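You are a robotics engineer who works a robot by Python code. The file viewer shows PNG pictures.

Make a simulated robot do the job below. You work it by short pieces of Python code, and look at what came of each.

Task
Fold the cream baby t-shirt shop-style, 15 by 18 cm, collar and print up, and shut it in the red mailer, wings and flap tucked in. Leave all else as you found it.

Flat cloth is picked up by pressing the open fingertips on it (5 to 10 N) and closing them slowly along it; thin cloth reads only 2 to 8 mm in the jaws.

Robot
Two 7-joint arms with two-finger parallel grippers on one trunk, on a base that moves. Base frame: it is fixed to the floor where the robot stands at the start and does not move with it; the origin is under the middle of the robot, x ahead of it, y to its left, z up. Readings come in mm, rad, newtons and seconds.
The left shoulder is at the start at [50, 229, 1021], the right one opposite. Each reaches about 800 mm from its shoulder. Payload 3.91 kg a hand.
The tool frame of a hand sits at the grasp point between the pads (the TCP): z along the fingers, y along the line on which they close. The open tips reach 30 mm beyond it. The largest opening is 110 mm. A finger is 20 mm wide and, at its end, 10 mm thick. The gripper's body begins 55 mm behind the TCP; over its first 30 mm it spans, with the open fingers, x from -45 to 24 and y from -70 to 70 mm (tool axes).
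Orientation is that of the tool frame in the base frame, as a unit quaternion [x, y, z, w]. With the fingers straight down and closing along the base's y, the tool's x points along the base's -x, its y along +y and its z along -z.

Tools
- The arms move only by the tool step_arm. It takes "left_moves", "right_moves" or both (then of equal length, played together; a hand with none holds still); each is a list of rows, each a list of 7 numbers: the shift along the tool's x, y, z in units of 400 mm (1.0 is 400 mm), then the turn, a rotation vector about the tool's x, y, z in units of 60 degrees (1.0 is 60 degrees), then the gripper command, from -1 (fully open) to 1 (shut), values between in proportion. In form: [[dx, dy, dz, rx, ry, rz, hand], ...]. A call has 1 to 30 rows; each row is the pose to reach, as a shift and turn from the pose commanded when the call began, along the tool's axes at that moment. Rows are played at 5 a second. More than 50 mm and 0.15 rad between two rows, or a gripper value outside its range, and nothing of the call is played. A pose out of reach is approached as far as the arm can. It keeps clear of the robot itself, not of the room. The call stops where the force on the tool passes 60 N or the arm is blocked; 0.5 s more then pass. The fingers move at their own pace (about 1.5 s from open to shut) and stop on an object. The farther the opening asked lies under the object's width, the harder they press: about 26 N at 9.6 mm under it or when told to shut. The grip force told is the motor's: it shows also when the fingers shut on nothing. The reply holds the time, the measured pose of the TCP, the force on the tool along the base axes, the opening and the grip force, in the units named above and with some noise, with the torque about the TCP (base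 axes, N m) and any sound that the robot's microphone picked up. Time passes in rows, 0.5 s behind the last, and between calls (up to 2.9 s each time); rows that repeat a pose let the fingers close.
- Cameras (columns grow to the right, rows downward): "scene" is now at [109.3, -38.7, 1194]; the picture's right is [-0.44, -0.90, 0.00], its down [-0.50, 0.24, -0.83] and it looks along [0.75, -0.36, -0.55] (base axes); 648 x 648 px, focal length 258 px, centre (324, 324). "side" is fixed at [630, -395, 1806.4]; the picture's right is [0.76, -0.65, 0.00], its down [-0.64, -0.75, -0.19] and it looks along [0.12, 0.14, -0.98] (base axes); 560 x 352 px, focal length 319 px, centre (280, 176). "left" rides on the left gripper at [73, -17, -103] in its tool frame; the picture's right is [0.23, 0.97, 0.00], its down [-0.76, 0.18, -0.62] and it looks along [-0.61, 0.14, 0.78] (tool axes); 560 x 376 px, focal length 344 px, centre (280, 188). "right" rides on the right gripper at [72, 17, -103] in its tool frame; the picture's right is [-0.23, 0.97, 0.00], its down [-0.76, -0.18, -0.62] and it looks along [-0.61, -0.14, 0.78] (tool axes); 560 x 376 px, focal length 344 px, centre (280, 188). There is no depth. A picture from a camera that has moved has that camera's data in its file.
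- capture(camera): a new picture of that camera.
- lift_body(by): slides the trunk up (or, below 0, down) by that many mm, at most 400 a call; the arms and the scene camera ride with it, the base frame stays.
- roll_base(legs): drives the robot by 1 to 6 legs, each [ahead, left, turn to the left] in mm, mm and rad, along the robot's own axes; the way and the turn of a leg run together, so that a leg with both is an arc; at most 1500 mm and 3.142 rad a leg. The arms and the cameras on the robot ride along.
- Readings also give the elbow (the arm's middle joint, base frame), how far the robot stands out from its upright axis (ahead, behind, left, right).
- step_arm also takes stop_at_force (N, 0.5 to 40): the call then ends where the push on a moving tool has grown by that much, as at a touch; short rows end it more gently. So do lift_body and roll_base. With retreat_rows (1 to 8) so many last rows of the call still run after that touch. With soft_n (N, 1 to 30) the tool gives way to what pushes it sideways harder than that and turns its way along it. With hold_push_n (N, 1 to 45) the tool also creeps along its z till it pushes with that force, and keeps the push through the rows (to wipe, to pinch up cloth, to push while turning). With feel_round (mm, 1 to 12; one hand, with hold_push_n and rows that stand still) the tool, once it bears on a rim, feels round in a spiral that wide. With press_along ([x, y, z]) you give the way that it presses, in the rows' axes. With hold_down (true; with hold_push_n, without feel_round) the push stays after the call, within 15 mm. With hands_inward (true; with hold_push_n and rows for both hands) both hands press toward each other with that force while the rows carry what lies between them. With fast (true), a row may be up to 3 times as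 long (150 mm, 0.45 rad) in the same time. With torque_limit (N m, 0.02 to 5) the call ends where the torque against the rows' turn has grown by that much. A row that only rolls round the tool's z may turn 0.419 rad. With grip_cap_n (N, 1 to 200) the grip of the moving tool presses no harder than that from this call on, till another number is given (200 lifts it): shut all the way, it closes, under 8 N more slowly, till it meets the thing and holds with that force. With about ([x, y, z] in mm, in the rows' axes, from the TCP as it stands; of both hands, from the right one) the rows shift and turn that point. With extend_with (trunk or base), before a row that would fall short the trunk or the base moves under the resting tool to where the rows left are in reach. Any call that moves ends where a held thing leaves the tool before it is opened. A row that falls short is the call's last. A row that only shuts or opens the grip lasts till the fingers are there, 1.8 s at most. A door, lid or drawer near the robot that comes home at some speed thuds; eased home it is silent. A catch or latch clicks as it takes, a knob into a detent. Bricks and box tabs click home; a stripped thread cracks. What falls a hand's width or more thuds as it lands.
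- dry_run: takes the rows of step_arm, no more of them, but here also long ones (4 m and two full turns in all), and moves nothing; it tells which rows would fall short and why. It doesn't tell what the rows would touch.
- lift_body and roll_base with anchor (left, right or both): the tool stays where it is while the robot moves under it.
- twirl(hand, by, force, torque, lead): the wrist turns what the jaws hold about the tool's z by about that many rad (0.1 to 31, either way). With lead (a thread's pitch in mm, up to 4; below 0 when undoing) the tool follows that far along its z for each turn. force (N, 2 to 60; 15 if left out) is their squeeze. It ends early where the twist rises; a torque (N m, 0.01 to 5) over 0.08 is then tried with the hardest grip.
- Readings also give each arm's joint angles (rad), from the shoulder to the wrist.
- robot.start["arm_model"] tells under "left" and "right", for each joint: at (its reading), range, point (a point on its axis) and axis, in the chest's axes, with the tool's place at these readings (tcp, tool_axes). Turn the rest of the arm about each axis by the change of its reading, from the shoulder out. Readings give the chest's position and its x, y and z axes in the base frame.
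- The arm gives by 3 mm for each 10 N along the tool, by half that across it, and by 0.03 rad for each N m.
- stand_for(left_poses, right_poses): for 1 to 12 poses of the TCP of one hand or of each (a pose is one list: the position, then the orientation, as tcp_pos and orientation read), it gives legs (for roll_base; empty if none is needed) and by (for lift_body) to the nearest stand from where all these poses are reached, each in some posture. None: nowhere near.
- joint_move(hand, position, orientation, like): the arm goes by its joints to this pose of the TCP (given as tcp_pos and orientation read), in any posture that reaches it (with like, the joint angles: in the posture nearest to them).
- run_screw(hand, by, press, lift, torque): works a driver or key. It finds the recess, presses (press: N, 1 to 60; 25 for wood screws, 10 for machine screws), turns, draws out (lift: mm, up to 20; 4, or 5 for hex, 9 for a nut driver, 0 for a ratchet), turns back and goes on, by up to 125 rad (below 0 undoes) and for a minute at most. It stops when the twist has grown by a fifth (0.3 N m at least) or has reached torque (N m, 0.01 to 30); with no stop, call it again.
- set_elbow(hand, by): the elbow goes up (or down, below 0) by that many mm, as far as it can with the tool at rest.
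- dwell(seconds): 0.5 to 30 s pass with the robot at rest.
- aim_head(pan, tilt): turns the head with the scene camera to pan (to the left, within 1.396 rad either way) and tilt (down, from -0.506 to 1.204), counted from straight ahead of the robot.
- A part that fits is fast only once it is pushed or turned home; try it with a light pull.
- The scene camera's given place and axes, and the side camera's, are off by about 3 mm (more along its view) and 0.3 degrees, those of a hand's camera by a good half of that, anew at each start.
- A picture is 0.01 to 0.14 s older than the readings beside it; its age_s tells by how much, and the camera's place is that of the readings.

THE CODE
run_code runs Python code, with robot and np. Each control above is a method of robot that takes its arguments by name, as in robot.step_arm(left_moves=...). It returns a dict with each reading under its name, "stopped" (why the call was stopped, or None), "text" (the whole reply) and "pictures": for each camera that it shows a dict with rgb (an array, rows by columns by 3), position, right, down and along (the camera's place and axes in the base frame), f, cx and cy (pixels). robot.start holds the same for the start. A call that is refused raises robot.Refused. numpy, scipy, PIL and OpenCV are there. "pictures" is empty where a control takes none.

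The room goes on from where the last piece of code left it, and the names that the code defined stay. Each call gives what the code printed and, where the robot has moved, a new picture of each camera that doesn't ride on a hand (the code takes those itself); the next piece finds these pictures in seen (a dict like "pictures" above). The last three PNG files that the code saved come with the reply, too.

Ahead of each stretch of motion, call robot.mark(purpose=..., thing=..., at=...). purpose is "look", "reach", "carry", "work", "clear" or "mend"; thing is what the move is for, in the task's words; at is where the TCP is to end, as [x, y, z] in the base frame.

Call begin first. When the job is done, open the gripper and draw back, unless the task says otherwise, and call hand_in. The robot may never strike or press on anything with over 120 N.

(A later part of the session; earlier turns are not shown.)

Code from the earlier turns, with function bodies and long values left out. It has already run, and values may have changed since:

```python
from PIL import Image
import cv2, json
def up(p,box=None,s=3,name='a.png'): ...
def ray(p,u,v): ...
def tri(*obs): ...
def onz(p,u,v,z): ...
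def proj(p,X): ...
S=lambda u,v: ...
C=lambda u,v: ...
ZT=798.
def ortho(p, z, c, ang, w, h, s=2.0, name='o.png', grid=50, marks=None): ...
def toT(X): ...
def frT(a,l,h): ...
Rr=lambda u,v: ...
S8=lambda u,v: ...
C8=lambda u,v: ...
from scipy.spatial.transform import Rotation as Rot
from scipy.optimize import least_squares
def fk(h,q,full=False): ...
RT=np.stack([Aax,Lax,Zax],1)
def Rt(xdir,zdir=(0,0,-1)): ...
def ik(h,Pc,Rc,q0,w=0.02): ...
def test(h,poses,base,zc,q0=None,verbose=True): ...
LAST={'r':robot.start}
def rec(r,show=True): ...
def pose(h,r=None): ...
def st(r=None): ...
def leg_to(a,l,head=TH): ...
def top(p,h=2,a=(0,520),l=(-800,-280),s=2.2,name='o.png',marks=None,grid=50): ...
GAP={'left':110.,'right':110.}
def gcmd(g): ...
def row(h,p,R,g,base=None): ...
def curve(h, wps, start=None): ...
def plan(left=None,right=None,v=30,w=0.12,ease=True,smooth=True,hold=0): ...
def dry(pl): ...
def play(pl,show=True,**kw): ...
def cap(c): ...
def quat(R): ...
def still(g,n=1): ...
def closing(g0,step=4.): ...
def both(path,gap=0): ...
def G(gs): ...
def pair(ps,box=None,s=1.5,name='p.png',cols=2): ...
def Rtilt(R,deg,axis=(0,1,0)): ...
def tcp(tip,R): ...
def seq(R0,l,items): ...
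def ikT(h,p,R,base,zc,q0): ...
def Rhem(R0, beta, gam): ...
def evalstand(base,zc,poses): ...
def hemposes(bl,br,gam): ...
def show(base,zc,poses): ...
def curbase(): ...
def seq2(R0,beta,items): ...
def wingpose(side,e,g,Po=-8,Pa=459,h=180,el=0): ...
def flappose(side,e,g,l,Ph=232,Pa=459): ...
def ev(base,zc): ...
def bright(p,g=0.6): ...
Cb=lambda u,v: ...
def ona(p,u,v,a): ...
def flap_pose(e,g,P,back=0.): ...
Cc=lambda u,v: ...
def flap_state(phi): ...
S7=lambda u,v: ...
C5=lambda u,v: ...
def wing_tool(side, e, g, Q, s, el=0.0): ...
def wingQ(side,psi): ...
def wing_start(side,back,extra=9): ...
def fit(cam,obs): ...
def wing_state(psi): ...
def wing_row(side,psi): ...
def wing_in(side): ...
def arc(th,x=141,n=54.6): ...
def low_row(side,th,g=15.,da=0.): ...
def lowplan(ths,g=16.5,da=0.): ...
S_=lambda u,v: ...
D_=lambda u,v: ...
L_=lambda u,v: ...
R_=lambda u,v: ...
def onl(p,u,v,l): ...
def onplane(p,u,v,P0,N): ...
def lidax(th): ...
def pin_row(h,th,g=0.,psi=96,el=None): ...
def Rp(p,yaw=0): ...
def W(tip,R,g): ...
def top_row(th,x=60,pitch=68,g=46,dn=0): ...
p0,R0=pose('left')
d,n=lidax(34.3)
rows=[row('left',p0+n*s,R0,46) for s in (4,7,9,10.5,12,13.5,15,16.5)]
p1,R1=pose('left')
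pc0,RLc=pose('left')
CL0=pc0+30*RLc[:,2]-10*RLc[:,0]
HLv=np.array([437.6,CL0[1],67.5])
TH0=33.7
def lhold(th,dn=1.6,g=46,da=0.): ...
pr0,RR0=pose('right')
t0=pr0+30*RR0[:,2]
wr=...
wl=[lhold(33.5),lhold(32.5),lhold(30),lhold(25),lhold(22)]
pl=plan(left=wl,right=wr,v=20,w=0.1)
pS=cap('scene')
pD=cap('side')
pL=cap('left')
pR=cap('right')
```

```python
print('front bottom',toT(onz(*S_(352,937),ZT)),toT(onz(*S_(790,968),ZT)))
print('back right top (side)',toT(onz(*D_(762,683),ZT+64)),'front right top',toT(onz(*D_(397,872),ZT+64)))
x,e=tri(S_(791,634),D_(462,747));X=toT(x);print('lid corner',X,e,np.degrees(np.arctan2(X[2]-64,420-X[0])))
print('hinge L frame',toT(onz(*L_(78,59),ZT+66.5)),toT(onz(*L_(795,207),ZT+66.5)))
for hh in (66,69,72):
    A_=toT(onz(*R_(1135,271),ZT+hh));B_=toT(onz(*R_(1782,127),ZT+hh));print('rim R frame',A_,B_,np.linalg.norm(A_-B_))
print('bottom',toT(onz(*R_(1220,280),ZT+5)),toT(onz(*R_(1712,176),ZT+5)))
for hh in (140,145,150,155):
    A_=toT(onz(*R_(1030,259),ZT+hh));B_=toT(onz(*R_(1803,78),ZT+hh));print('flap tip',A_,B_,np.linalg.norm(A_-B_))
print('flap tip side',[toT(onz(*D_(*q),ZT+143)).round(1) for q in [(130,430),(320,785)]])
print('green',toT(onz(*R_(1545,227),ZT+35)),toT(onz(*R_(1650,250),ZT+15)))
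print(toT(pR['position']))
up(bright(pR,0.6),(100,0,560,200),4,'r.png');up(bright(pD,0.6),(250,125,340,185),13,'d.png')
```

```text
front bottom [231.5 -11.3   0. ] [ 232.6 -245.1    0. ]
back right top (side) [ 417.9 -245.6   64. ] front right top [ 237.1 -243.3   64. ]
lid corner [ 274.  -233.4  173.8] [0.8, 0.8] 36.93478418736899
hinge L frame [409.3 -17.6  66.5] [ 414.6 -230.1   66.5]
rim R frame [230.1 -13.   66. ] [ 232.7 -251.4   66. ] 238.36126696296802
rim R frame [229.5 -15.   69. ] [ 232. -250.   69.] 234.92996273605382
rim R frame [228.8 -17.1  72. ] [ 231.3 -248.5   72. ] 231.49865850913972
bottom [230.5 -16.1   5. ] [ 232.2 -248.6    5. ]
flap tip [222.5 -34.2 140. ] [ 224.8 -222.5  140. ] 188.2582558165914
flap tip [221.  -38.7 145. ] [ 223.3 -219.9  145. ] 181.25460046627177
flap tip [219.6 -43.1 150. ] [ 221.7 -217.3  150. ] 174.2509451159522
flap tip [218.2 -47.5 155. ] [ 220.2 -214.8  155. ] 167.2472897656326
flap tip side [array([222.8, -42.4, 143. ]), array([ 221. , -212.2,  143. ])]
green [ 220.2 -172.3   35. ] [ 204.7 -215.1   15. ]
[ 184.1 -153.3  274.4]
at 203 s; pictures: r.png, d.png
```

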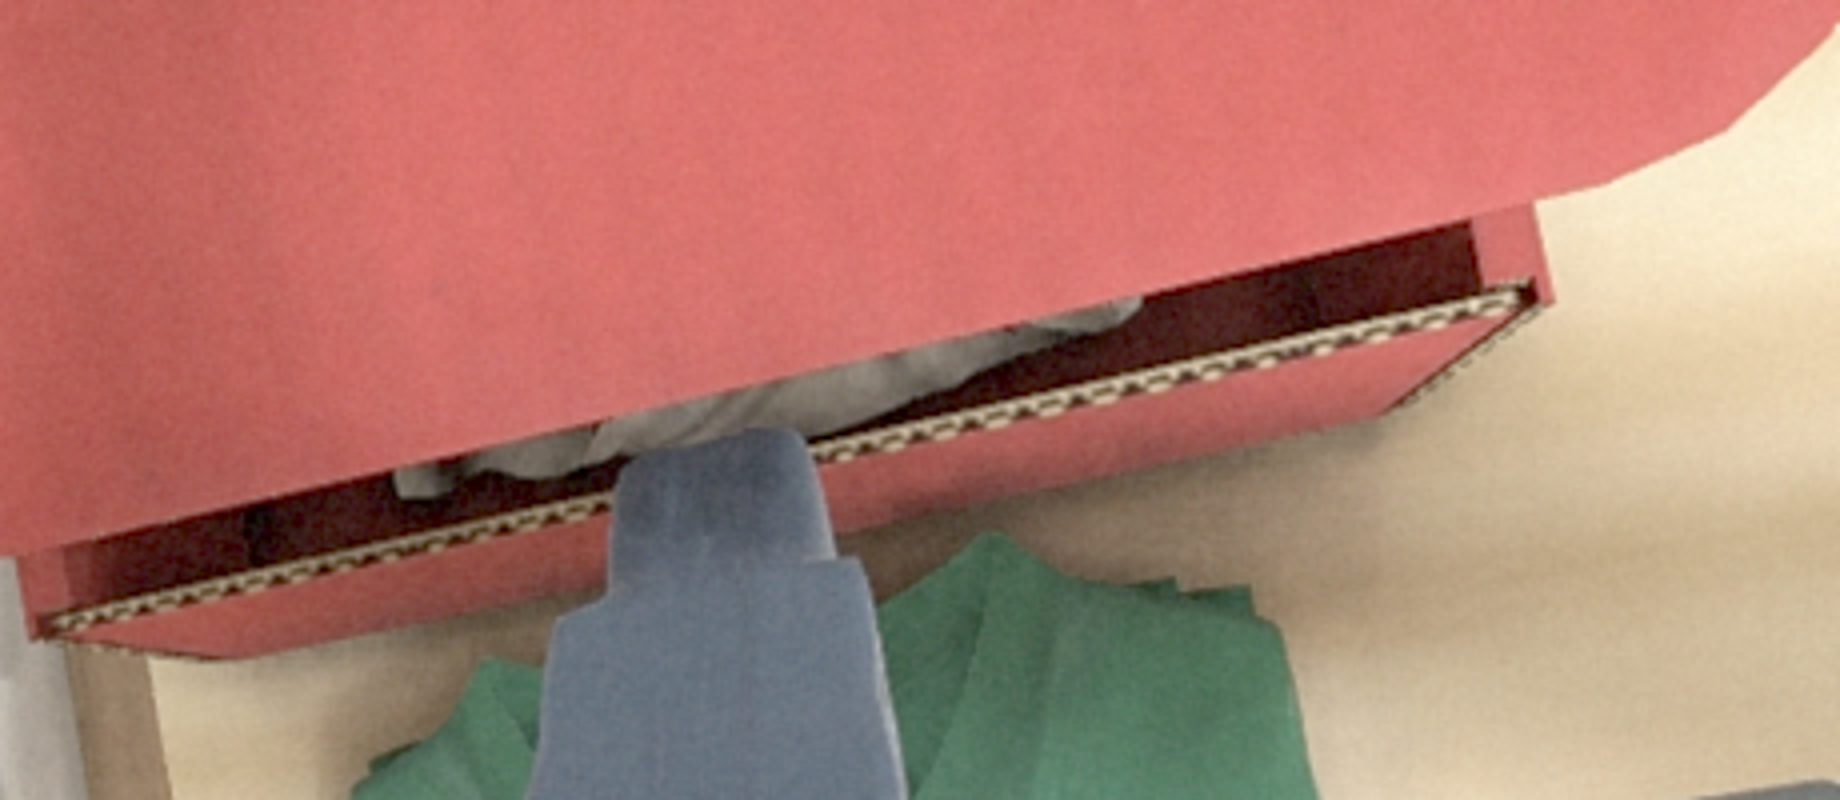

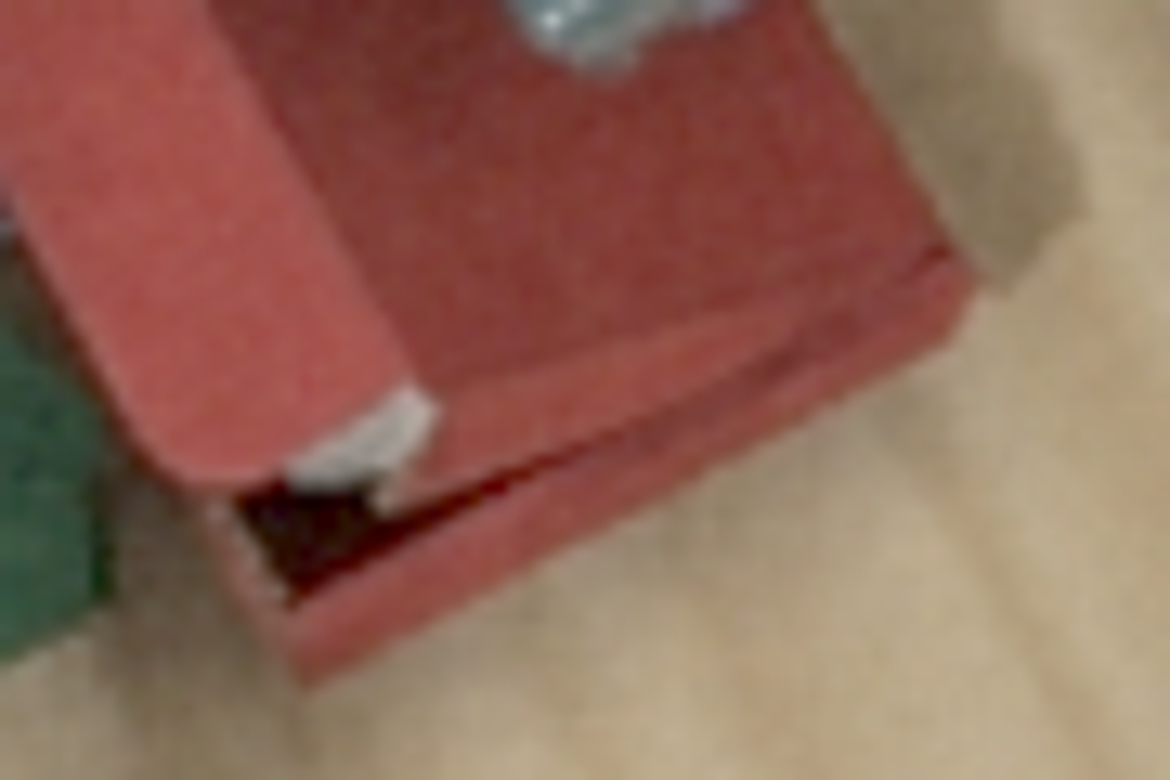

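```python
D2=lambda u,v:(pD,250+u/13,125+v/13)
print('wing corner',toT(onz(*D2(388,512),ZT+111)),'lid corner',toT(onz(*D2(415,388),ZT+173)),'wall inner front',toT(onz(*D2(290,600),ZT+64)),'wall inner mid',toT(onz(*D2(620,430),ZT+64)))
im=np.array(Image.open('d.png'))
Hg=np.array([417,0,64.5]);d,n=lidax(37)
for l,col in ((-233.5,(0,255,0)),):
    P=[Hg+x*d+k*n+[0,l,0] for x,k in [(0,0),(3,6),(12,18),(28,30),(52,45),(78,56),(152,56),(171,0),(180,0),(0,0)]]
    q=np.array([(proj(pD,frT(*X))-[250,125])*13 for X in P]).astype(np.int32);cv2.polylines(im,[q],False,col,1)
for l in (-235.5,-244.5):
    q=np.array([(proj(pD,frT(a,l,64))-[250,125])*13 for a in (236,418)]).astype(np.int32);cv2.polylines(im,[q],False,(0,200,255),1)
Image.fromarray(im).save('d2.png')
up(bright(pL,0.7),(0,0,560,280),3.2,'l.png')
print(LAST['r']['text'][:600])
```

```text
wing corner [ 263.  -240.7  111. ] lid corner [ 273.9 -232.6  173. ] wall inner front [ 238.1 -238.8   64. ] wall inner mid [ 325.3 -240.1   64. ]
time: 202.6
left_tcp_pos: [901.2, -155.4, 919.9]
left_orientation: [0.977, -0.101, 0.188, 0.02]
left_ft_force: [1.0, -0.3, 1.1]
left_moment: [0.02, 0.0, 0.0]
left_finger_gap: 46.0
left_finger_force: 0.0
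left_joint angles: [1.412, 0.215, -1.173, 0.927, 0.997, -1.454, -2.501]
left_elbow: [623.9, 70.0, 1046.9]
right_tcp_pos: [718.3, -124.2, 947.8]
right_orientation: [0.935, -0.1, 0.338, 0.036]
right_ft_force: [-1.7, -0.6, 0.7]
right_moment: [0.08, -0.14, 0.12]
right_finger_gap: 0.0
right_finger_force: 4.7
right_joint angles: [1.134, -0.155, -1.121, 1.567, 0.346, -1.885, -1.929]
right_elbow: [508.
at 203 s; pictures: d2.png, l.png
```

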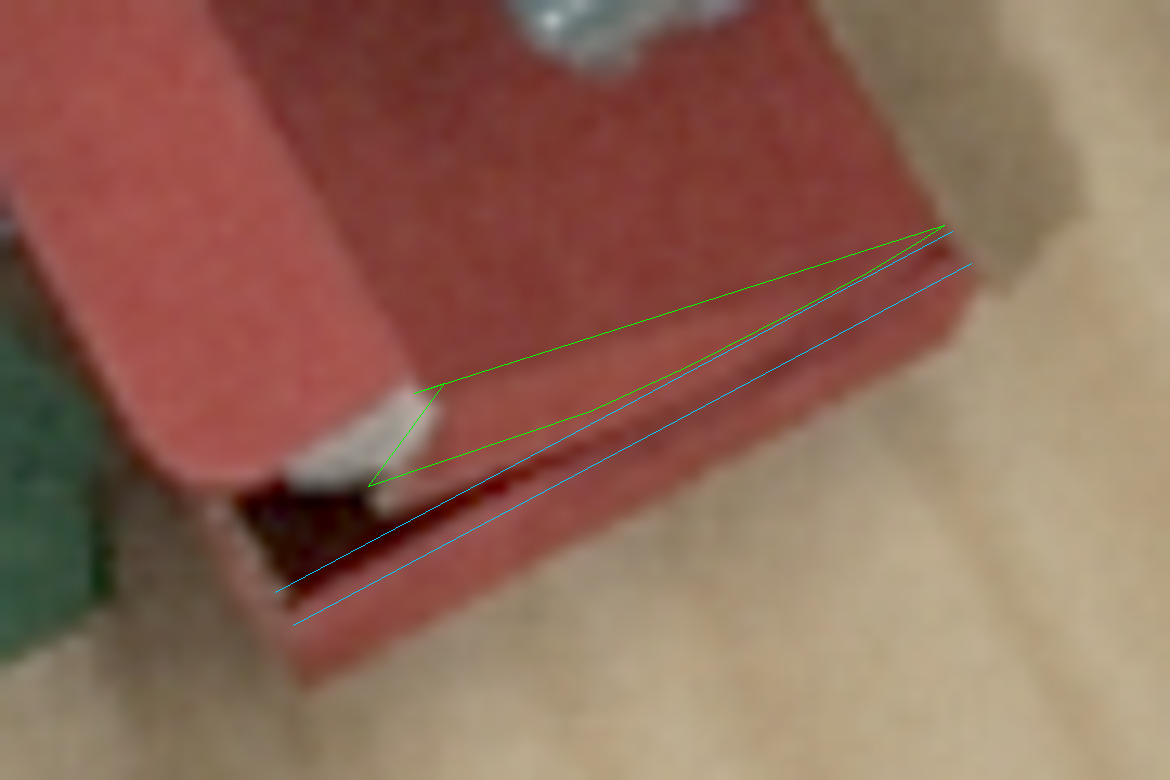

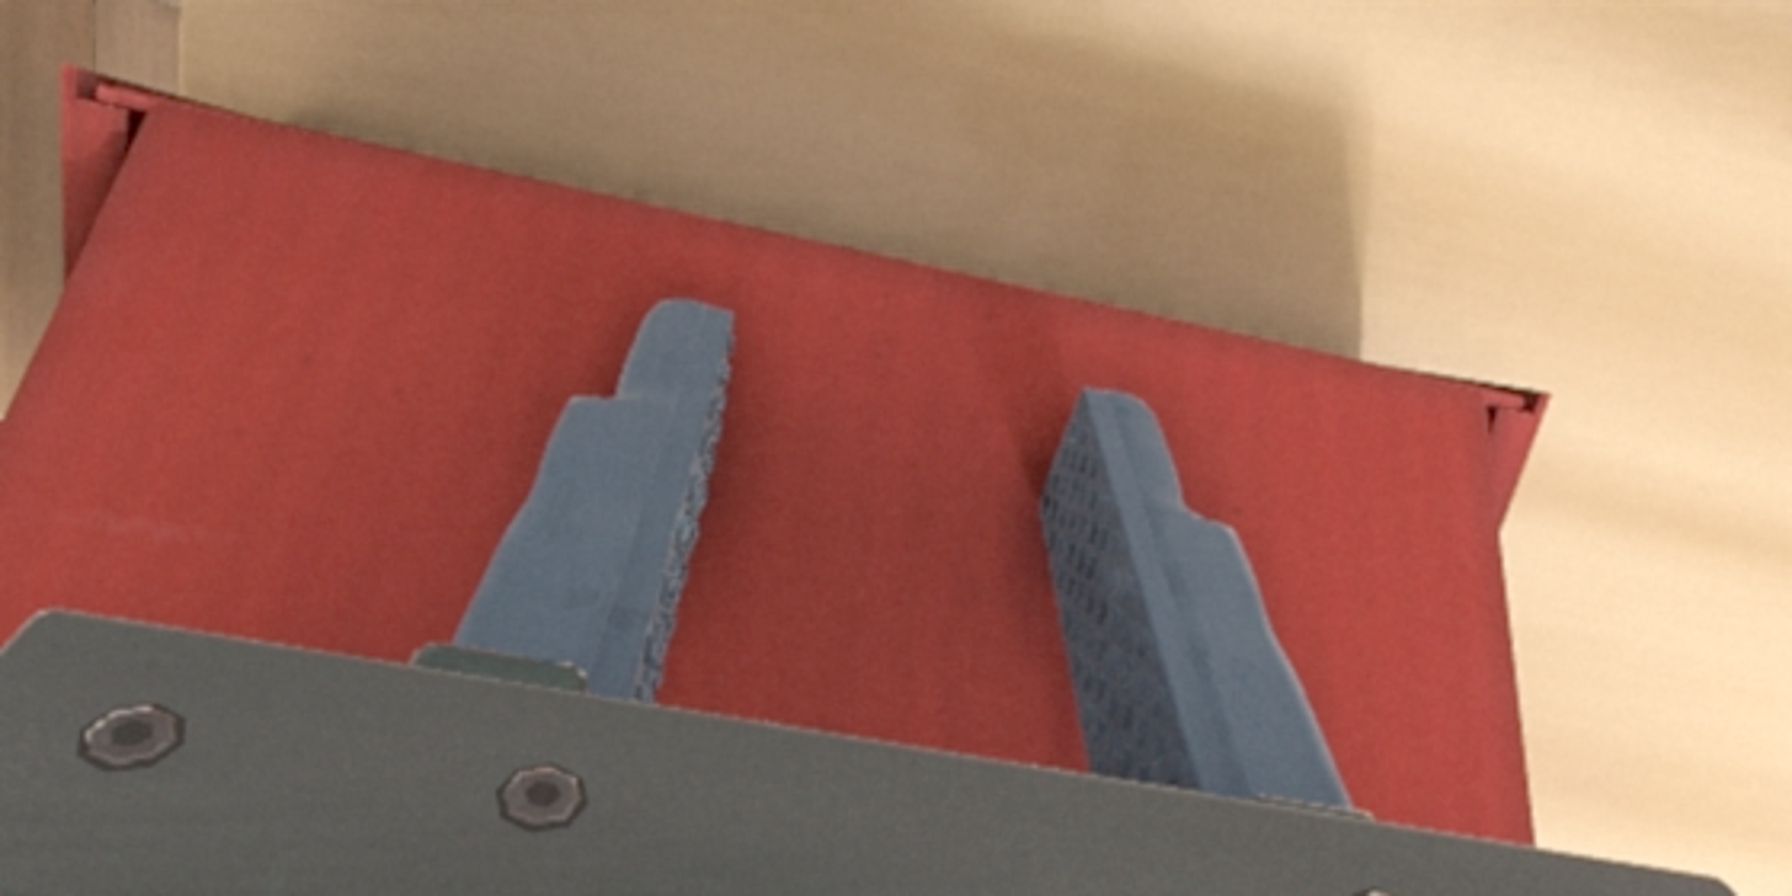

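```python
from scipy.optimize import root
def fr2(th,ph):
    t=np.radians(th);g=np.radians(th-ph)
    return np.array([-np.cos(t),np.sin(t)]),np.array([-np.sin(t),-np.cos(t)]),np.array([-np.cos(g),np.sin(g)]),np.array([-np.sin(g),-np.cos(g)])
KF=7.6;PH0=60.
def nominal(b,th,ph,ell,x,FL,pitch=50,k=4.):
    d,n,e,m=fr2(th,ph);H=np.array([b,0.]);F=KF*(ph-PH0)/ell
    xr=np.array([np.sin(np.radians(pitch)),np.cos(np.radians(pitch))])
    c=H+180*d+ell*e; over=max(0,(-20*xr)@m)
    return H+x*d+FL/k*n, c+(F/k-over)*m
def simulate(path,mu,Ms,Mw,pitch=50,k=4.,errL=(0,0),errR=(0,0),x=38,verbose=False):
    path=np.array(path,float);S=np.linspace(0,len(path)-1,40*(len(path)-1)+1)
    q=np.array([0,37.,PH0]);an=dict(L=None,R=None,b=0.,w=37.);xr=np.array([np.sin(np.radians(pitch)),np.cos(np.radians(pitch))]);out=[]
    for s in S:
        P=[np.interp(s,np.arange(len(path)),path[:,j]) for j in range(5)]
        cL,cR=nominal(P[0],P[1],P[2],P[3],x,P[4],pitch,k);cL=cL+np.array(errL)*min(1,s);cR=cR+np.array(errR)*min(1,s)
        def F(q,commit=False):
            b,th,ph=q;d,n,e,m=fr2(th,ph);H=np.array([b,0.]);C=H+180*d
            NL=k*max(0,(cL-H)@n);sL=(cL-H)@d;aL=sL if an['L'] is None else an['L'];TL=np.clip(k*(sL-aL),-mu*NL,mu*NL)
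            p1=(cR-C)@m;p2=(cR-20*xr-C)@m;w=1/(1+np.exp(-np.clip((p2-p1)*3,-30,30)));NR=k*max(0,max(p1,p2));sR=(cR-C)@e;lev=sR+w*min(20,56-sR)
            aR=sR if an['R'] is None else an['R'];TR=np.clip(k*(sR-aR),-mu*NR,mu*NR)
            fL=NL*n+TL*d;fR=NR*m+TR*e;r=C+lev*e-H
            Nt=max(0,1.3-fL[1]-fR[1]);Tt=np.clip(20*(b-an['b']),-0.22*Nt,0.22*Nt);Tw=np.clip(300*(th-an['w']),-Mw,Mw)
            Mc=NL*sL+(r[0]*fR[1]-r[1]*fR[0])
            if commit: an.update(L=sL-TL/k,R=sR-TR/k,b=b-Tt/20,w=th-Tw/300);return NL,NR,sL,sR
            return np.array([fL[0]+fR[0]-Tt,(Ms+3*(37-th)-Mc-Tw)/57.3,(NR*lev-KF*(ph-PH0))/57.3])
        for it in range(400):
            f=F(q)
            if np.abs(f*[1,1,4]).max()<0.02: break
            q=q+f*np.array([0.025,0.012,0.2])
        o=F(q,True)
        if abs(s-round(s))<1e-6: out.append(np.r_[q,o])
    return np.array(out)
path=[(0,37,60,36,1),(5,33,72,36,1.5),(14,28,85,36,3),(22,25,98,36,7),(25,24,111,36,13),(25,18,111,36,14),(25,13,110,36,14)]
np.set_printoptions(precision=1,suppress=True,linewidth=150)
for mu,Ms,Mw in [(0.2,200,150),(0.2,120,100),(0.35,200,150),(0.8,250,200)]:
    o=simulate(path,mu,Ms,Mw);print('mu',mu,Ms,Mw,'(b,th,ph,NL,NR,xL,ell)');print(o[2:])
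```

```text
mu 0.2 200 150 (b,th,ph,NL,NR,xL,ell)
[[ 12.2  30.   89.7   4.6   5.4  36.4  41.3]
 [ 20.3  26.9 101.1   8.9   7.5  36.4  41.4]
 [ 23.   26.  112.9  14.6   9.7  36.1  41.6]
 [ 23.3  19.9 112.6  16.6   9.6  36.2  41.5]
 [ 23.6  14.8 111.4  17.3   9.4  36.5  41.4]]
mu 0.2 120 100 (b,th,ph,NL,NR,xL,ell)
[[19.3 24.5 70.9  2.4  2.9 42.8 28.2]
 [33.4 18.  66.7  2.6  2.7 48.8 18.9]
 [41.1 14.2 62.9  2.6  2.5 53.6  8.6]
 [42.   9.1 62.7  1.2  1.9 54.9 10.6]
 [43.1  5.6 63.5  1.5  1.8 56.2 14.6]]
mu 0.35 200 150 (b,th,ph,NL,NR,xL,ell)
[[ 12.7  29.3  88.2   4.    5.4  36.9  39.5]
 [ 20.9  26.2 100.1   8.3   7.7  36.9  39.5]
 [ 23.6  25.3 112.4  14.1  10.   36.7  39.8]
 [ 23.9  19.2 112.1  15.8  10.   36.9  39.7]
 [ 24.2  14.2 110.8  16.3   9.7  37.1  39.6]]
mu 0.8 250 200 (b,th,ph,NL,NR,xL,ell)
[[ 12.6  28.9  87.8   2.7   5.5  36.8  38.1]
 [ 20.8  25.8 100.    7.    8.   36.9  38.2]
 [ 23.7  24.8 112.5  13.   10.4  36.7  38.4]
 [ 23.9  18.8 112.2  14.6  10.4  36.9  38.3]
 [ 24.2  13.7 110.9  15.1  10.1  37.1  38.3]]
at 203 s; pictures: none, as the robot has not moved
```

```python
path=[(0,37,60,35,1),(5,34,72,35,2),(14,29,85,35,5),(21,26,98,35,10),(24,24,111,35,16),(24,18,111,35,18),(24,13,110,35,18)]
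for mu,Ms,Mw,eL,eR in [(0.22,300,250,(0,0),(0,0)),(0.22,250,180,(0,-1.5),(0,-2)),(0.22,250,180,(1,1.5),(-2,2)),(0.6,300,250,(0,0),(0,0))]:
    o=simulate(path,mu,Ms,Mw,errL=eL,errR=eR);print('mu',mu,Ms,Mw,eL,eR);print(o[2:])
pl0,RLc=pose('left');CL0=pl0+30*RLc[:,2]-10*RLc[:,0];print('left contact',CL0)
d,n=lidax(37);XL=38.;HLv=CL0-XL*d-0.3*n;print('hinge L',HLv)
HRv=np.array([412.5,-135.,71.]);RRp=Rp(50)
def both(b,th,ph,ell,FL,x=None):
    cL,cR=nominal(b,th,ph,ell,x or XL,FL)
    cL=HLv+[cL[0],0,cL[1]];cR=HRv+[cR[0],0,cR[1]]+1.1*np.array([-fr2(th,ph)[3][0],0,-fr2(th,ph)[3][1]])
    return W(cL+10*RLc[:,0],RLc,46),W(cR-10*RRp[:,0],RRp,0)
for P in path: a_,b_=both(*P);print(P,(a_[0]+30*RLc[:,2]).round(1),(b_[0]+30*RRp[:,2]).round(1))
print('elbow L',toT(LAST['r']['left_elbow']),'elbow R',toT(LAST['r']['right_elbow']))
def segd(P,A,B):
    t=np.clip((P-A)@(B-A)/((B-A)@(B-A)),0,1);return np.linalg.norm(P-A-t*(B-A))
for P in path:
    a_,b_=both(*P);wl=a_[0]-190*RLc[:,2];cam=b_[0]+RRp@np.array([72,17,-103])+[0,7,0];wrr=b_[0]-190*RRp[:,2]+[0,7,0]
    el=toT(LAST['r']['left_elbow'])+[P[0],-P[0],0]
    print('cam-forearm',round(segd(cam,el,wl)),'wrist-forearm',round(segd(wrr,el,wl)),'cam-hand',round(segd(cam,wl,a_[0])))
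wr=[W((203,-137,141),RRp,0),W((206,-136,161),RRp,0),W((218,-135,171),RRp,0)]+[both(*P)[1] for P in path]
wl=[(pl0,RLc,46)]*3+[both(*P)[0] for P in path]
dry(plan(left=wl,right=wr,v=8))
```

```text
mu 0.22 300 250 (0, 0) (0, 0)
[[  6.1  36.3  99.8   5.4   5.6  31.1  54. ]
 [  8.4  36.7 113.    7.8   6.3  26.7  64. ]
 [  8.3  36.9 122.3  11.8   6.8  23.6  70.1]
 [  8.1  33.3 122.   22.6   6.   22.2  78.1]
 [  8.2  27.7 121.6  26.6   6.   21.6  78. ]]
mu 0.22 250 180 (0, -1.5) (0, -2)
[[ 10.3  30.1  92.4   5.8   6.4  34.   38.6]
 [ 17.3  26.8 104.2  10.9   8.7  34.   38.7]
 [ 20.2  24.6 116.4  16.8  11.   33.9  39. ]
 [ 20.3  18.5 116.1  20.2  11.   33.9  38.9]
 [ 20.5  13.3 114.7  21.5  10.7  34.2  38.7]]
mu 0.22 250 180 (1, 1.5) (-2, 2)
[[ 12.7  32.5  87.4   4.2   4.7  36.7  44.8]
 [ 19.5  29.7  98.3   9.7   6.5  36.4  44.7]
 [ 21.9  28.1 109.6  15.5   8.4  35.6  44.7]
 [ 22.2  22.  109.4  18.9   8.4  35.6  44.6]
 [ 22.7  17.  108.2  20.1   8.2  35.9  44.5]]
mu 0.6 300 250 (0, 0) (0, 0)
[[ 12.2  29.8  88.3   3.5   5.9  36.4  36.6]
 [ 19.3  26.7 100.7   8.7   8.4  36.4  36.6]
 [ 22.3  24.7 113.2  14.9  10.9  36.4  36.9]
 [ 22.5  18.6 113.   17.5  10.9  36.5  36.8]
 [ 22.8  13.5 111.6  18.2  10.7  36.8  36.7]]
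left contact [ 382.8 -129.3   90.3]
hinge L [ 413.3 -129.3   67.7]
(0, 37, 60, 35, 1) [ 392.1 -129.2   94.1] [ 226.2 -135.   165.6]
(5, 34, 72, 35, 2) [ 395.8 -129.2   92.2] [ 232.3 -135.   144.6]
(14, 29, 85, 35, 5) [ 402.7 -129.2   88.7] [ 242.  -135.   122.7]
(21, 26, 98, 35, 10) [ 408.3 -129.2   85.8] [ 254.2 -135.   109.9]
(24, 24, 111, 35, 16) [ 410.2 -129.2   83.2] [ 264.2 -135.   102.7]
(24, 18, 111, 35, 18) [ 409.  -129.2   78.9] [ 261.1 -135.    85.3]
(24, 13, 110, 35, 18) [ 408.5 -129.2   75.6] [ 259.3 -135.    70.5]
elbow L [ 62.7  33.4 248.9] elbow R [  38.  -406.4  169.1]
cam-forearm 82 wrist-forearm 140 cam-hand 117
cam-forearm 74 wrist-forearm 128 cam-hand 113
cam-forearm 71 wrist-forearm 117 cam-hand 113
cam-forearm 68 wrist-forearm 108 cam-hand 109
cam-forearm 66 wrist-forearm 102 cam-hand 103
cam-forearm 74 wrist-forearm 103 cam-hand 109
cam-forearm 82 wrist-forearm 105 cam-hand 115
dry: 25 rows; every row is in reach
at 203 s; pictures: scene, side
```

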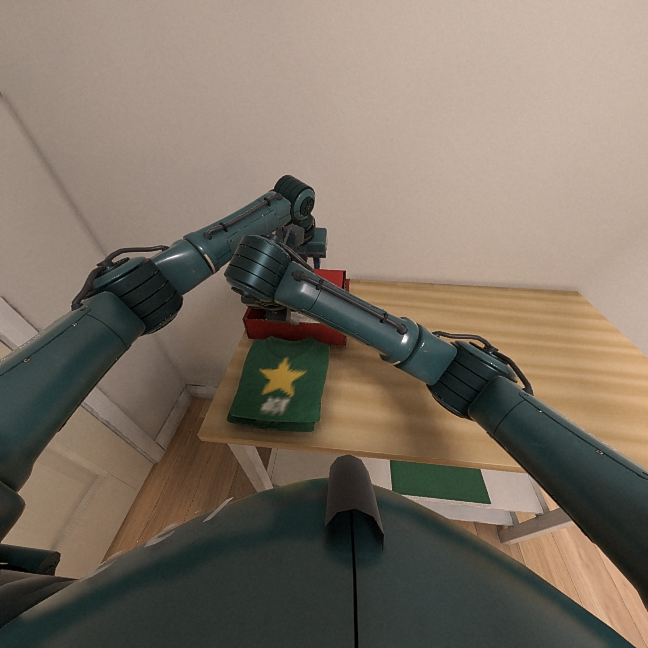

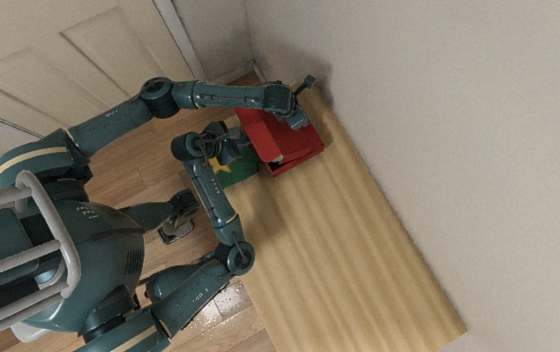

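```python
path=[(0,37,60,30,1),(2,36,75,30,2),(7,33.5,87,31,6),(14,29,93,32,10),(19,26,101,33,14),(22,24,111,33,18),(22,18,111,33,19),(22,13,110,33,19)]
for mu,Ms,Mw,eL,eR in [(0.22,300,250,(0,0),(0,0)),(0.22,200,130,(0,0),(0,0)),(0.22,250,180,(0,-1.5),(0,-2)),(0.22,250,180,(1,1.5),(-2,2)),(0.6,300,250,(0,0),(0,0))]:
    o=simulate(path,mu,Ms,Mw,errL=eL,errR=eR);print('mu',mu,Ms,Mw,eL,eR);print(o[2:])
HRv[1]=-138
for P in path:
    a_,b_=both(*P);wl=a_[0]-190*RLc[:,2];cam=b_[0]+RRp@np.array([72,17,-103])+[0,7,0];wrr=b_[0]-190*RRp[:,2]+[0,7,0]
    el=toT(LAST['r']['left_elbow'])+[P[0],-P[0],0]
    print((b_[0]+30*RRp[:,2]).round(1),'cam-forearm',round(segd(cam,el,wl)),'wrist-forearm',round(segd(wrr,el,wl)),'cam-hand',round(segd(cam,wl,a_[0])))
```

```text
mu 0.22 300 250 (0, 0) (0, 0)
[[  6.   33.8  88.6   4.6   6.9  37.2  31.3]
 [ 13.1  28.9  94.2   8.    8.3  37.2  31.3]
 [ 18.3  25.5 102.   11.6  10.1  37.4  31.4]
 [ 21.5  23.6 112.1  16.   12.4  37.6  31.8]
 [ 21.8  17.5 111.6  17.5  12.4  37.8  31.7]
 [ 22.6  12.5 109.2  18.3  11.9  38.6  31.5]]
mu 0.22 200 130 (0, 0) (0, 0)
[[  6.9  33.4  87.    5.4   6.7  37.9  30.5]
 [ 13.9  28.5  92.7   8.6   8.1  37.9  30.5]
 [ 19.   25.2 100.7  12.   10.1  38.1  30.6]
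 [ 22.2  23.3 111.1  16.4  12.5  38.2  30.9]
 [ 22.5  17.3 110.6  17.6  12.4  38.5  30.9]
 [ 23.6  12.3 107.5  18.5  11.8  39.7  30.6]]
mu 0.22 250 180 (0, -1.5) (0, -2)
[[  5.3  33.2  90.9   6.5   7.6  35.7  30.9]
 [ 12.2  28.2  96.5  10.    9.   35.8  30.9]
 [ 17.4  24.8 104.3  13.5  10.8  36.   31.1]
 [ 20.5  22.7 114.5  17.8  13.1  36.2  31.5]
 [ 20.7  16.6 113.9  19.7  13.1  36.4  31.4]
 [ 20.9  11.6 112.2  20.3  12.7  36.8  31.2]]
mu 0.22 250 180 (1, 1.5) (-2, 2)
[[  7.7  34.7  83.6   3.5   5.1  38.6  34.8]
 [ 14.7  30.   88.9   7.    6.3  38.4  34.7]
 [ 19.8  26.9  96.3  10.8   7.9  38.4  34.7]
 [ 22.8  25.3 105.8  15.6  10.   38.3  34.8]
 [ 23.2  19.3 105.4  17.2   9.9  38.6  34.7]
 [ 23.7  14.4 104.   17.5   9.7  38.9  34.6]]
mu 0.6 300 250 (0, 0) (0, 0)
[[  6.   33.8  88.7   4.5   6.9  37.2  31.4]
 [ 13.1  28.9  94.3   7.9   8.3  37.2  31.3]
 [ 18.2  25.5 102.   11.5  10.1  37.4  31.5]
 [ 21.4  23.6 112.1  16.   12.4  37.5  31.8]
 [ 21.7  17.5 111.6  17.5  12.4  37.8  31.7]
 [ 22.   12.5 110.1  17.8  12.   38.1  31.6]]
[ 230.8 -138.   167.6] cam-forearm 82 wrist-forearm 140 cam-hand 113
[ 237.6 -138.   151.9] cam-forearm 74 wrist-forearm 130 cam-hand 106
[ 243.7 -138.   138.7] cam-forearm 70 wrist-forearm 122 cam-hand 104
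[ 248.2 -138.   122.7] cam-forearm 70 wrist-forearm 116 cam-hand 106
[ 254.7 -138.   111.3] cam-forearm 70 wrist-forearm 110 cam-hand 106
[ 262.5 -138.   104.7] cam-forearm 68 wrist-forearm 105 cam-hand 102
[ 259.2 -138.    87.3] cam-forearm 75 wrist-forearm 106 cam-hand 109
[ 257.2 -138.    72.5] cam-forearm 83 wrist-forearm 109 cam-hand 114
at 203 s; pictures: none, as the robot has not moved
```

```python
CMD={h:pose(h) for h in ('left','right')}
def playc(pl,**kw):
    r=robot.step_arm(**{h+'_moves':[row(h,*x,base=CMD[h]) for x in L] for h,L in pl.items()},**kw)
    for h,L in pl.items(): CMD[h]=(L[-1][0],L[-1][1]);GAP[h]=L[-1][2]
    return rec(r)
def planc(**kw):
    sv=LAST['r'];r=dict(sv)
    for h in CMD: r[h+'_tcp_pos']=frT(*CMD[h][0]);r[h+'_orientation']=Rot.from_matrix(RT@CMD[h][1]).as_quat()
    LAST['r']=r
    try: return plan(**kw)
    finally: LAST['r']=sv
def look():
    global pS,pD,pL,pR
    pS=cap('scene'); pD=cap('side'); pL=cap('left'); pR=cap('right')
    up(pS,(170,130,420,400),4.5,'s.png');pair([bright(pL,0.9),bright(pR,0.8)],None,1.7,'p.png');up(bright(pD,0.8),(216,48,376,188),7,'d.png')
wr=[W((203,-137,141),RRp,0),W((206,-137,162),RRp,0),W((219,-138,173),RRp,0)]+[both(*P)[1] for P in path[:3]]
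wl=[(pl0,RLc,46)]*3+[both(*P)[0] for P in path[:3]]
pl=planc(left=wl,right=wr,v=9)
for (p,R,g),(q,Q,_) in zip(pl['right'],pl['left']): print((p+30*R[:,2]).round(0),q.round(1))
robot.mark(purpose='work',thing='mailer flap',at=frT(*both(*path[5])[1][0]).tolist())
r=playc(pl);look()
```

```text
[ 212. -137.  129.] [ 380.9 -129.2  121.9]
[ 207. -137.  133.] [ 380.9 -129.2  121.9]
[ 203. -137.  140.] [ 380.9 -129.2  121.9]
[ 203. -137.  148.] [ 380.9 -129.2  121.9]
[ 205. -137.  157.] [ 380.9 -129.2  121.9]
[ 207. -137.  164.] [ 380.9 -129.2  121.9]
[ 214. -138.  171.] [ 380.9 -129.2  121.9]
[ 221. -138.  173.] [ 380.9 -129.2  121.9]
[ 229. -138.  169.] [ 380.9 -129.2  121.9]
[ 234. -138.  163.] [ 381.2 -129.2  121.8]
[ 237. -138.  154.] [ 382.1 -129.2  121.4]
[ 240. -138.  147.] [ 383.5 -129.2  120.6]
[ 242. -138.  141.] [ 385.  -129.2  119.6]
[ 244. -138.  139.] [ 385.9 -129.2  119. ]
t 205.9 stopped None | chest [-291.4 -244.2  288.5] base [220.4, -128.3, -0.205]
  left [ 385.1 -128.9  119.3] x [0.93, 0.0, 0.37] z [0.37, 0.0, -0.93] F [ 1.1 -0.1  1.4] gap 46.0 grip 0.1 q [1.41, 0.2, -1.17, 0.89, 1.0, -1.44, -2.52]
  right [ 223.4 -138.   162.6] x [0.76, 0.0, 0.65] z [0.65, 0.0, -0.76] F [-4.  -0.1  2.8] gap 0.0 grip 4.6 q [1.3, -0.1, -1.22, 1.48, 0.54, -1.77, -1.86]
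  >> left joints allow a turn about the tool's z of: [0.524, -1.047]
  >> right joints allow a turn about the tool's z of: [2.094, -0.349]
  >> stops so far: 1
at 206 s; pictures: scene, side, s.png, p.png, d.png
```

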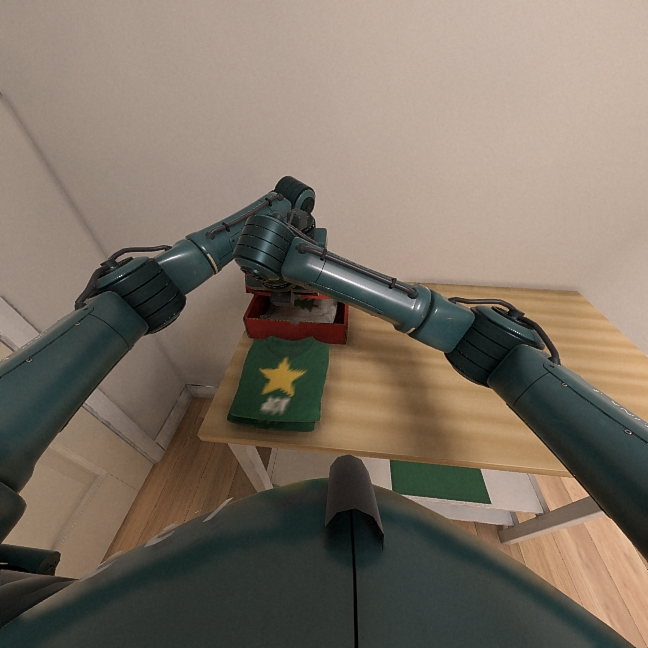

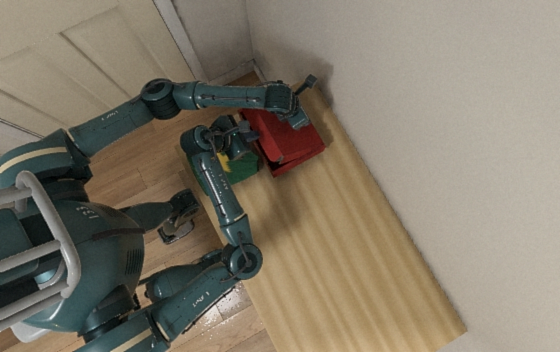

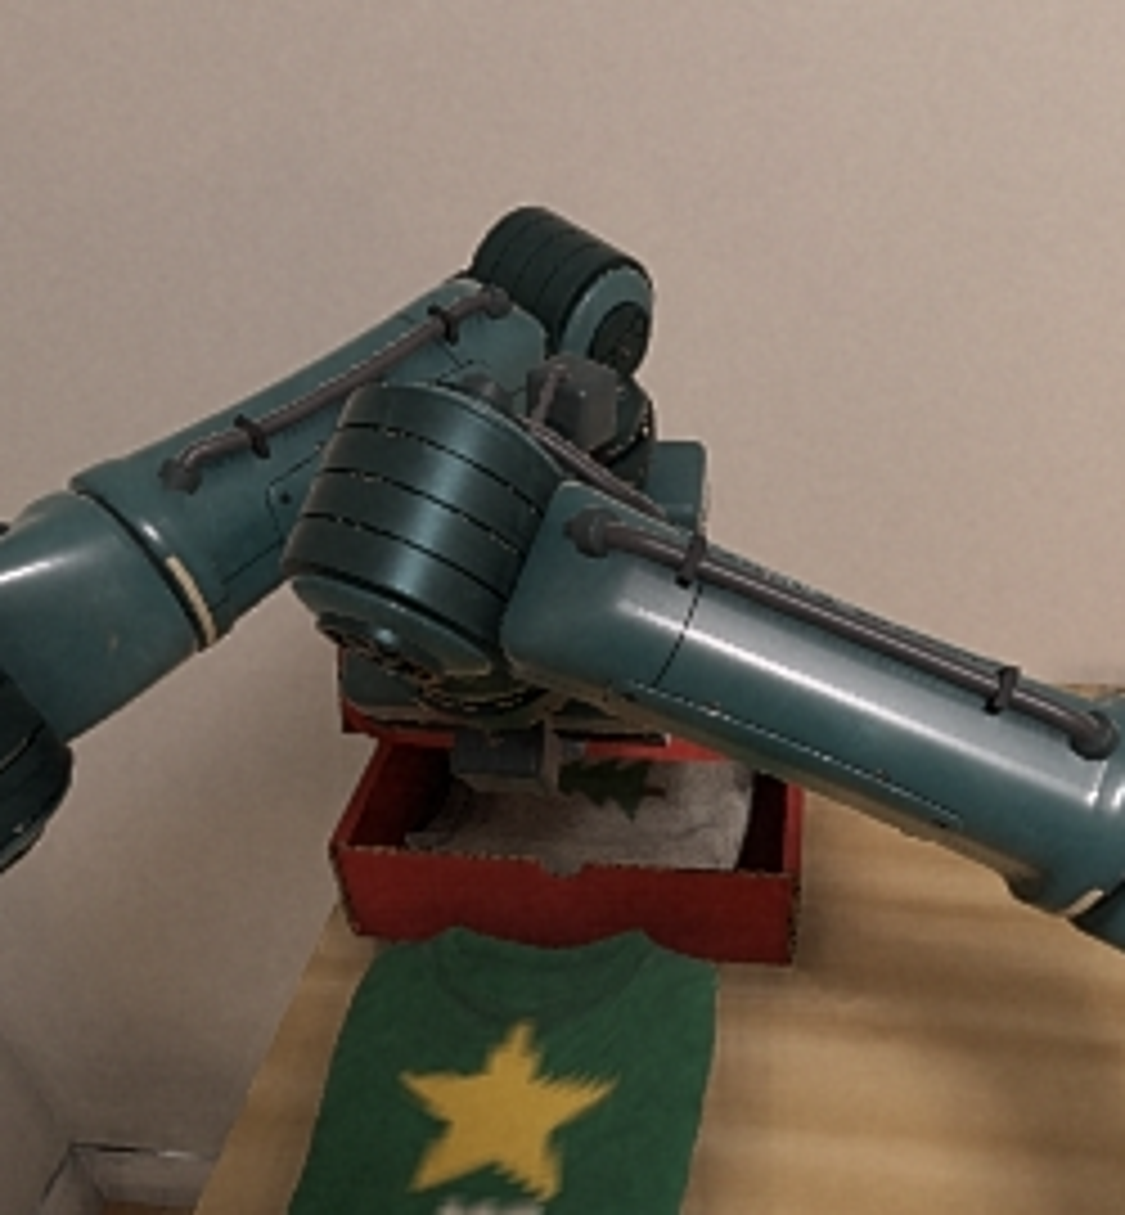

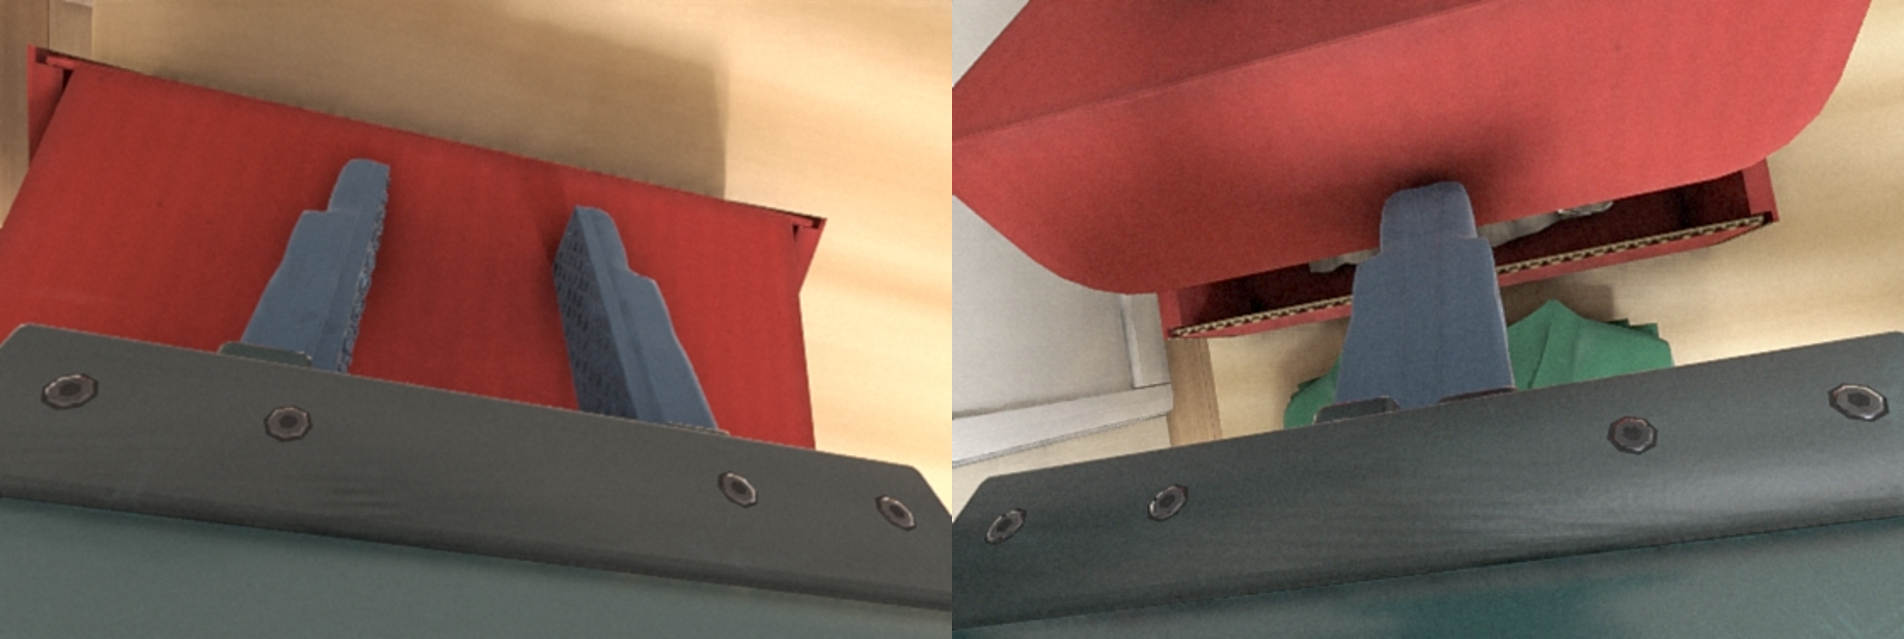

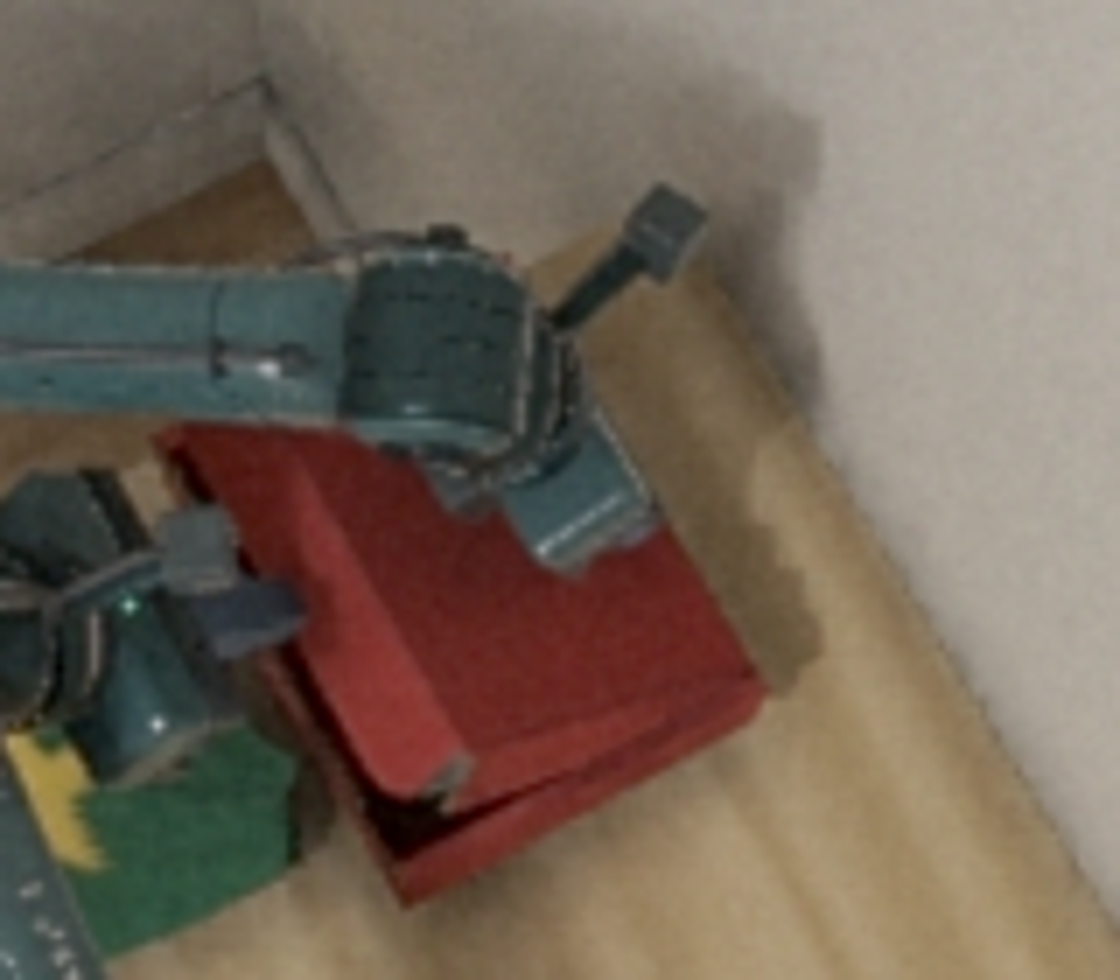

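```python
def est(rim,crease,tip,hR=70.5):
    A_=toT(onz(*R_(*rim[0]),ZT+hR));B_=toT(onz(*R_(*rim[1]),ZT+hR));af=(A_[0]+B_[0])/2;print('rim',A_,B_,np.linalg.norm(A_-B_).round(1))
    def plane(pts):
        o,d1=ray(*R_(*pts[0]));o,d2=ray(*R_(*pts[1]));N=RT.T@np.cross(d1,d2);return toT(o),N/np.linalg.norm(N)
    lc=(A_[1]+B_[1])/2
    def f(v):
        d,n,e,m=fr2(*v);C=np.array([af+182,71.])+180*d;T=C+56*e-1.1*m;C=C-1.1*m
        o,N1=plane(crease);o,N2=plane(tip)
        return [(np.array([C[0],lc,C[1]])-o)@N1,(np.array([T[0],lc,T[1]])-o)@N2]
    s=least_squares(f,[30,95]);th,ph=s.x;d,n,e,m=fr2(th,ph);C=np.array([af+182,71.])+180*d
    p,R=pose('right');c=p+30*R[:,2]+10*R[:,0];c=c[[0,2]]
    print('front',af.round(1),'th,ph',s.x,'crease',C,'tip',C+56*e,'finger edge',c,'ell',((c-C)@e).round(1),'pen',((c-C)@m).round(1))
    return af,th,ph
est([(1168,339),(1781,220)],[(952,133),(1545,0)],[(1130,293),(1752,165)])
print('hinge L frame',toT(onz(*L_(74,69),ZT+66.5)),toT(onz(*L_(797,216),ZT+66.5)))
print('lid corner side',toT(onl(*D_(460,755),-233.)) if False else onl(*D_(460,755),-233.))
up(bright(pD,0.6),(250,125,340,185),13,'d.png');up(bright(pS,0.5),(235,280,360,350),12,'s.png')
```

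```text
rim [230.1 -17.8  70.5] [ 232.6 -250.5   70.5] 232.8
front 231.3 th,ph [37.3 96.2] crease [270.2 180.1] tip [241.2 132.2] finger edge [250.4 146.3] ell 39.2 pen 0.6
hinge L frame [410.7 -17.9  66.5] [ 416.  -229.9   66.5]
lid corner side [ 273.1 -233.   164.8]
at 206 s; pictures: d.png, s.png
```

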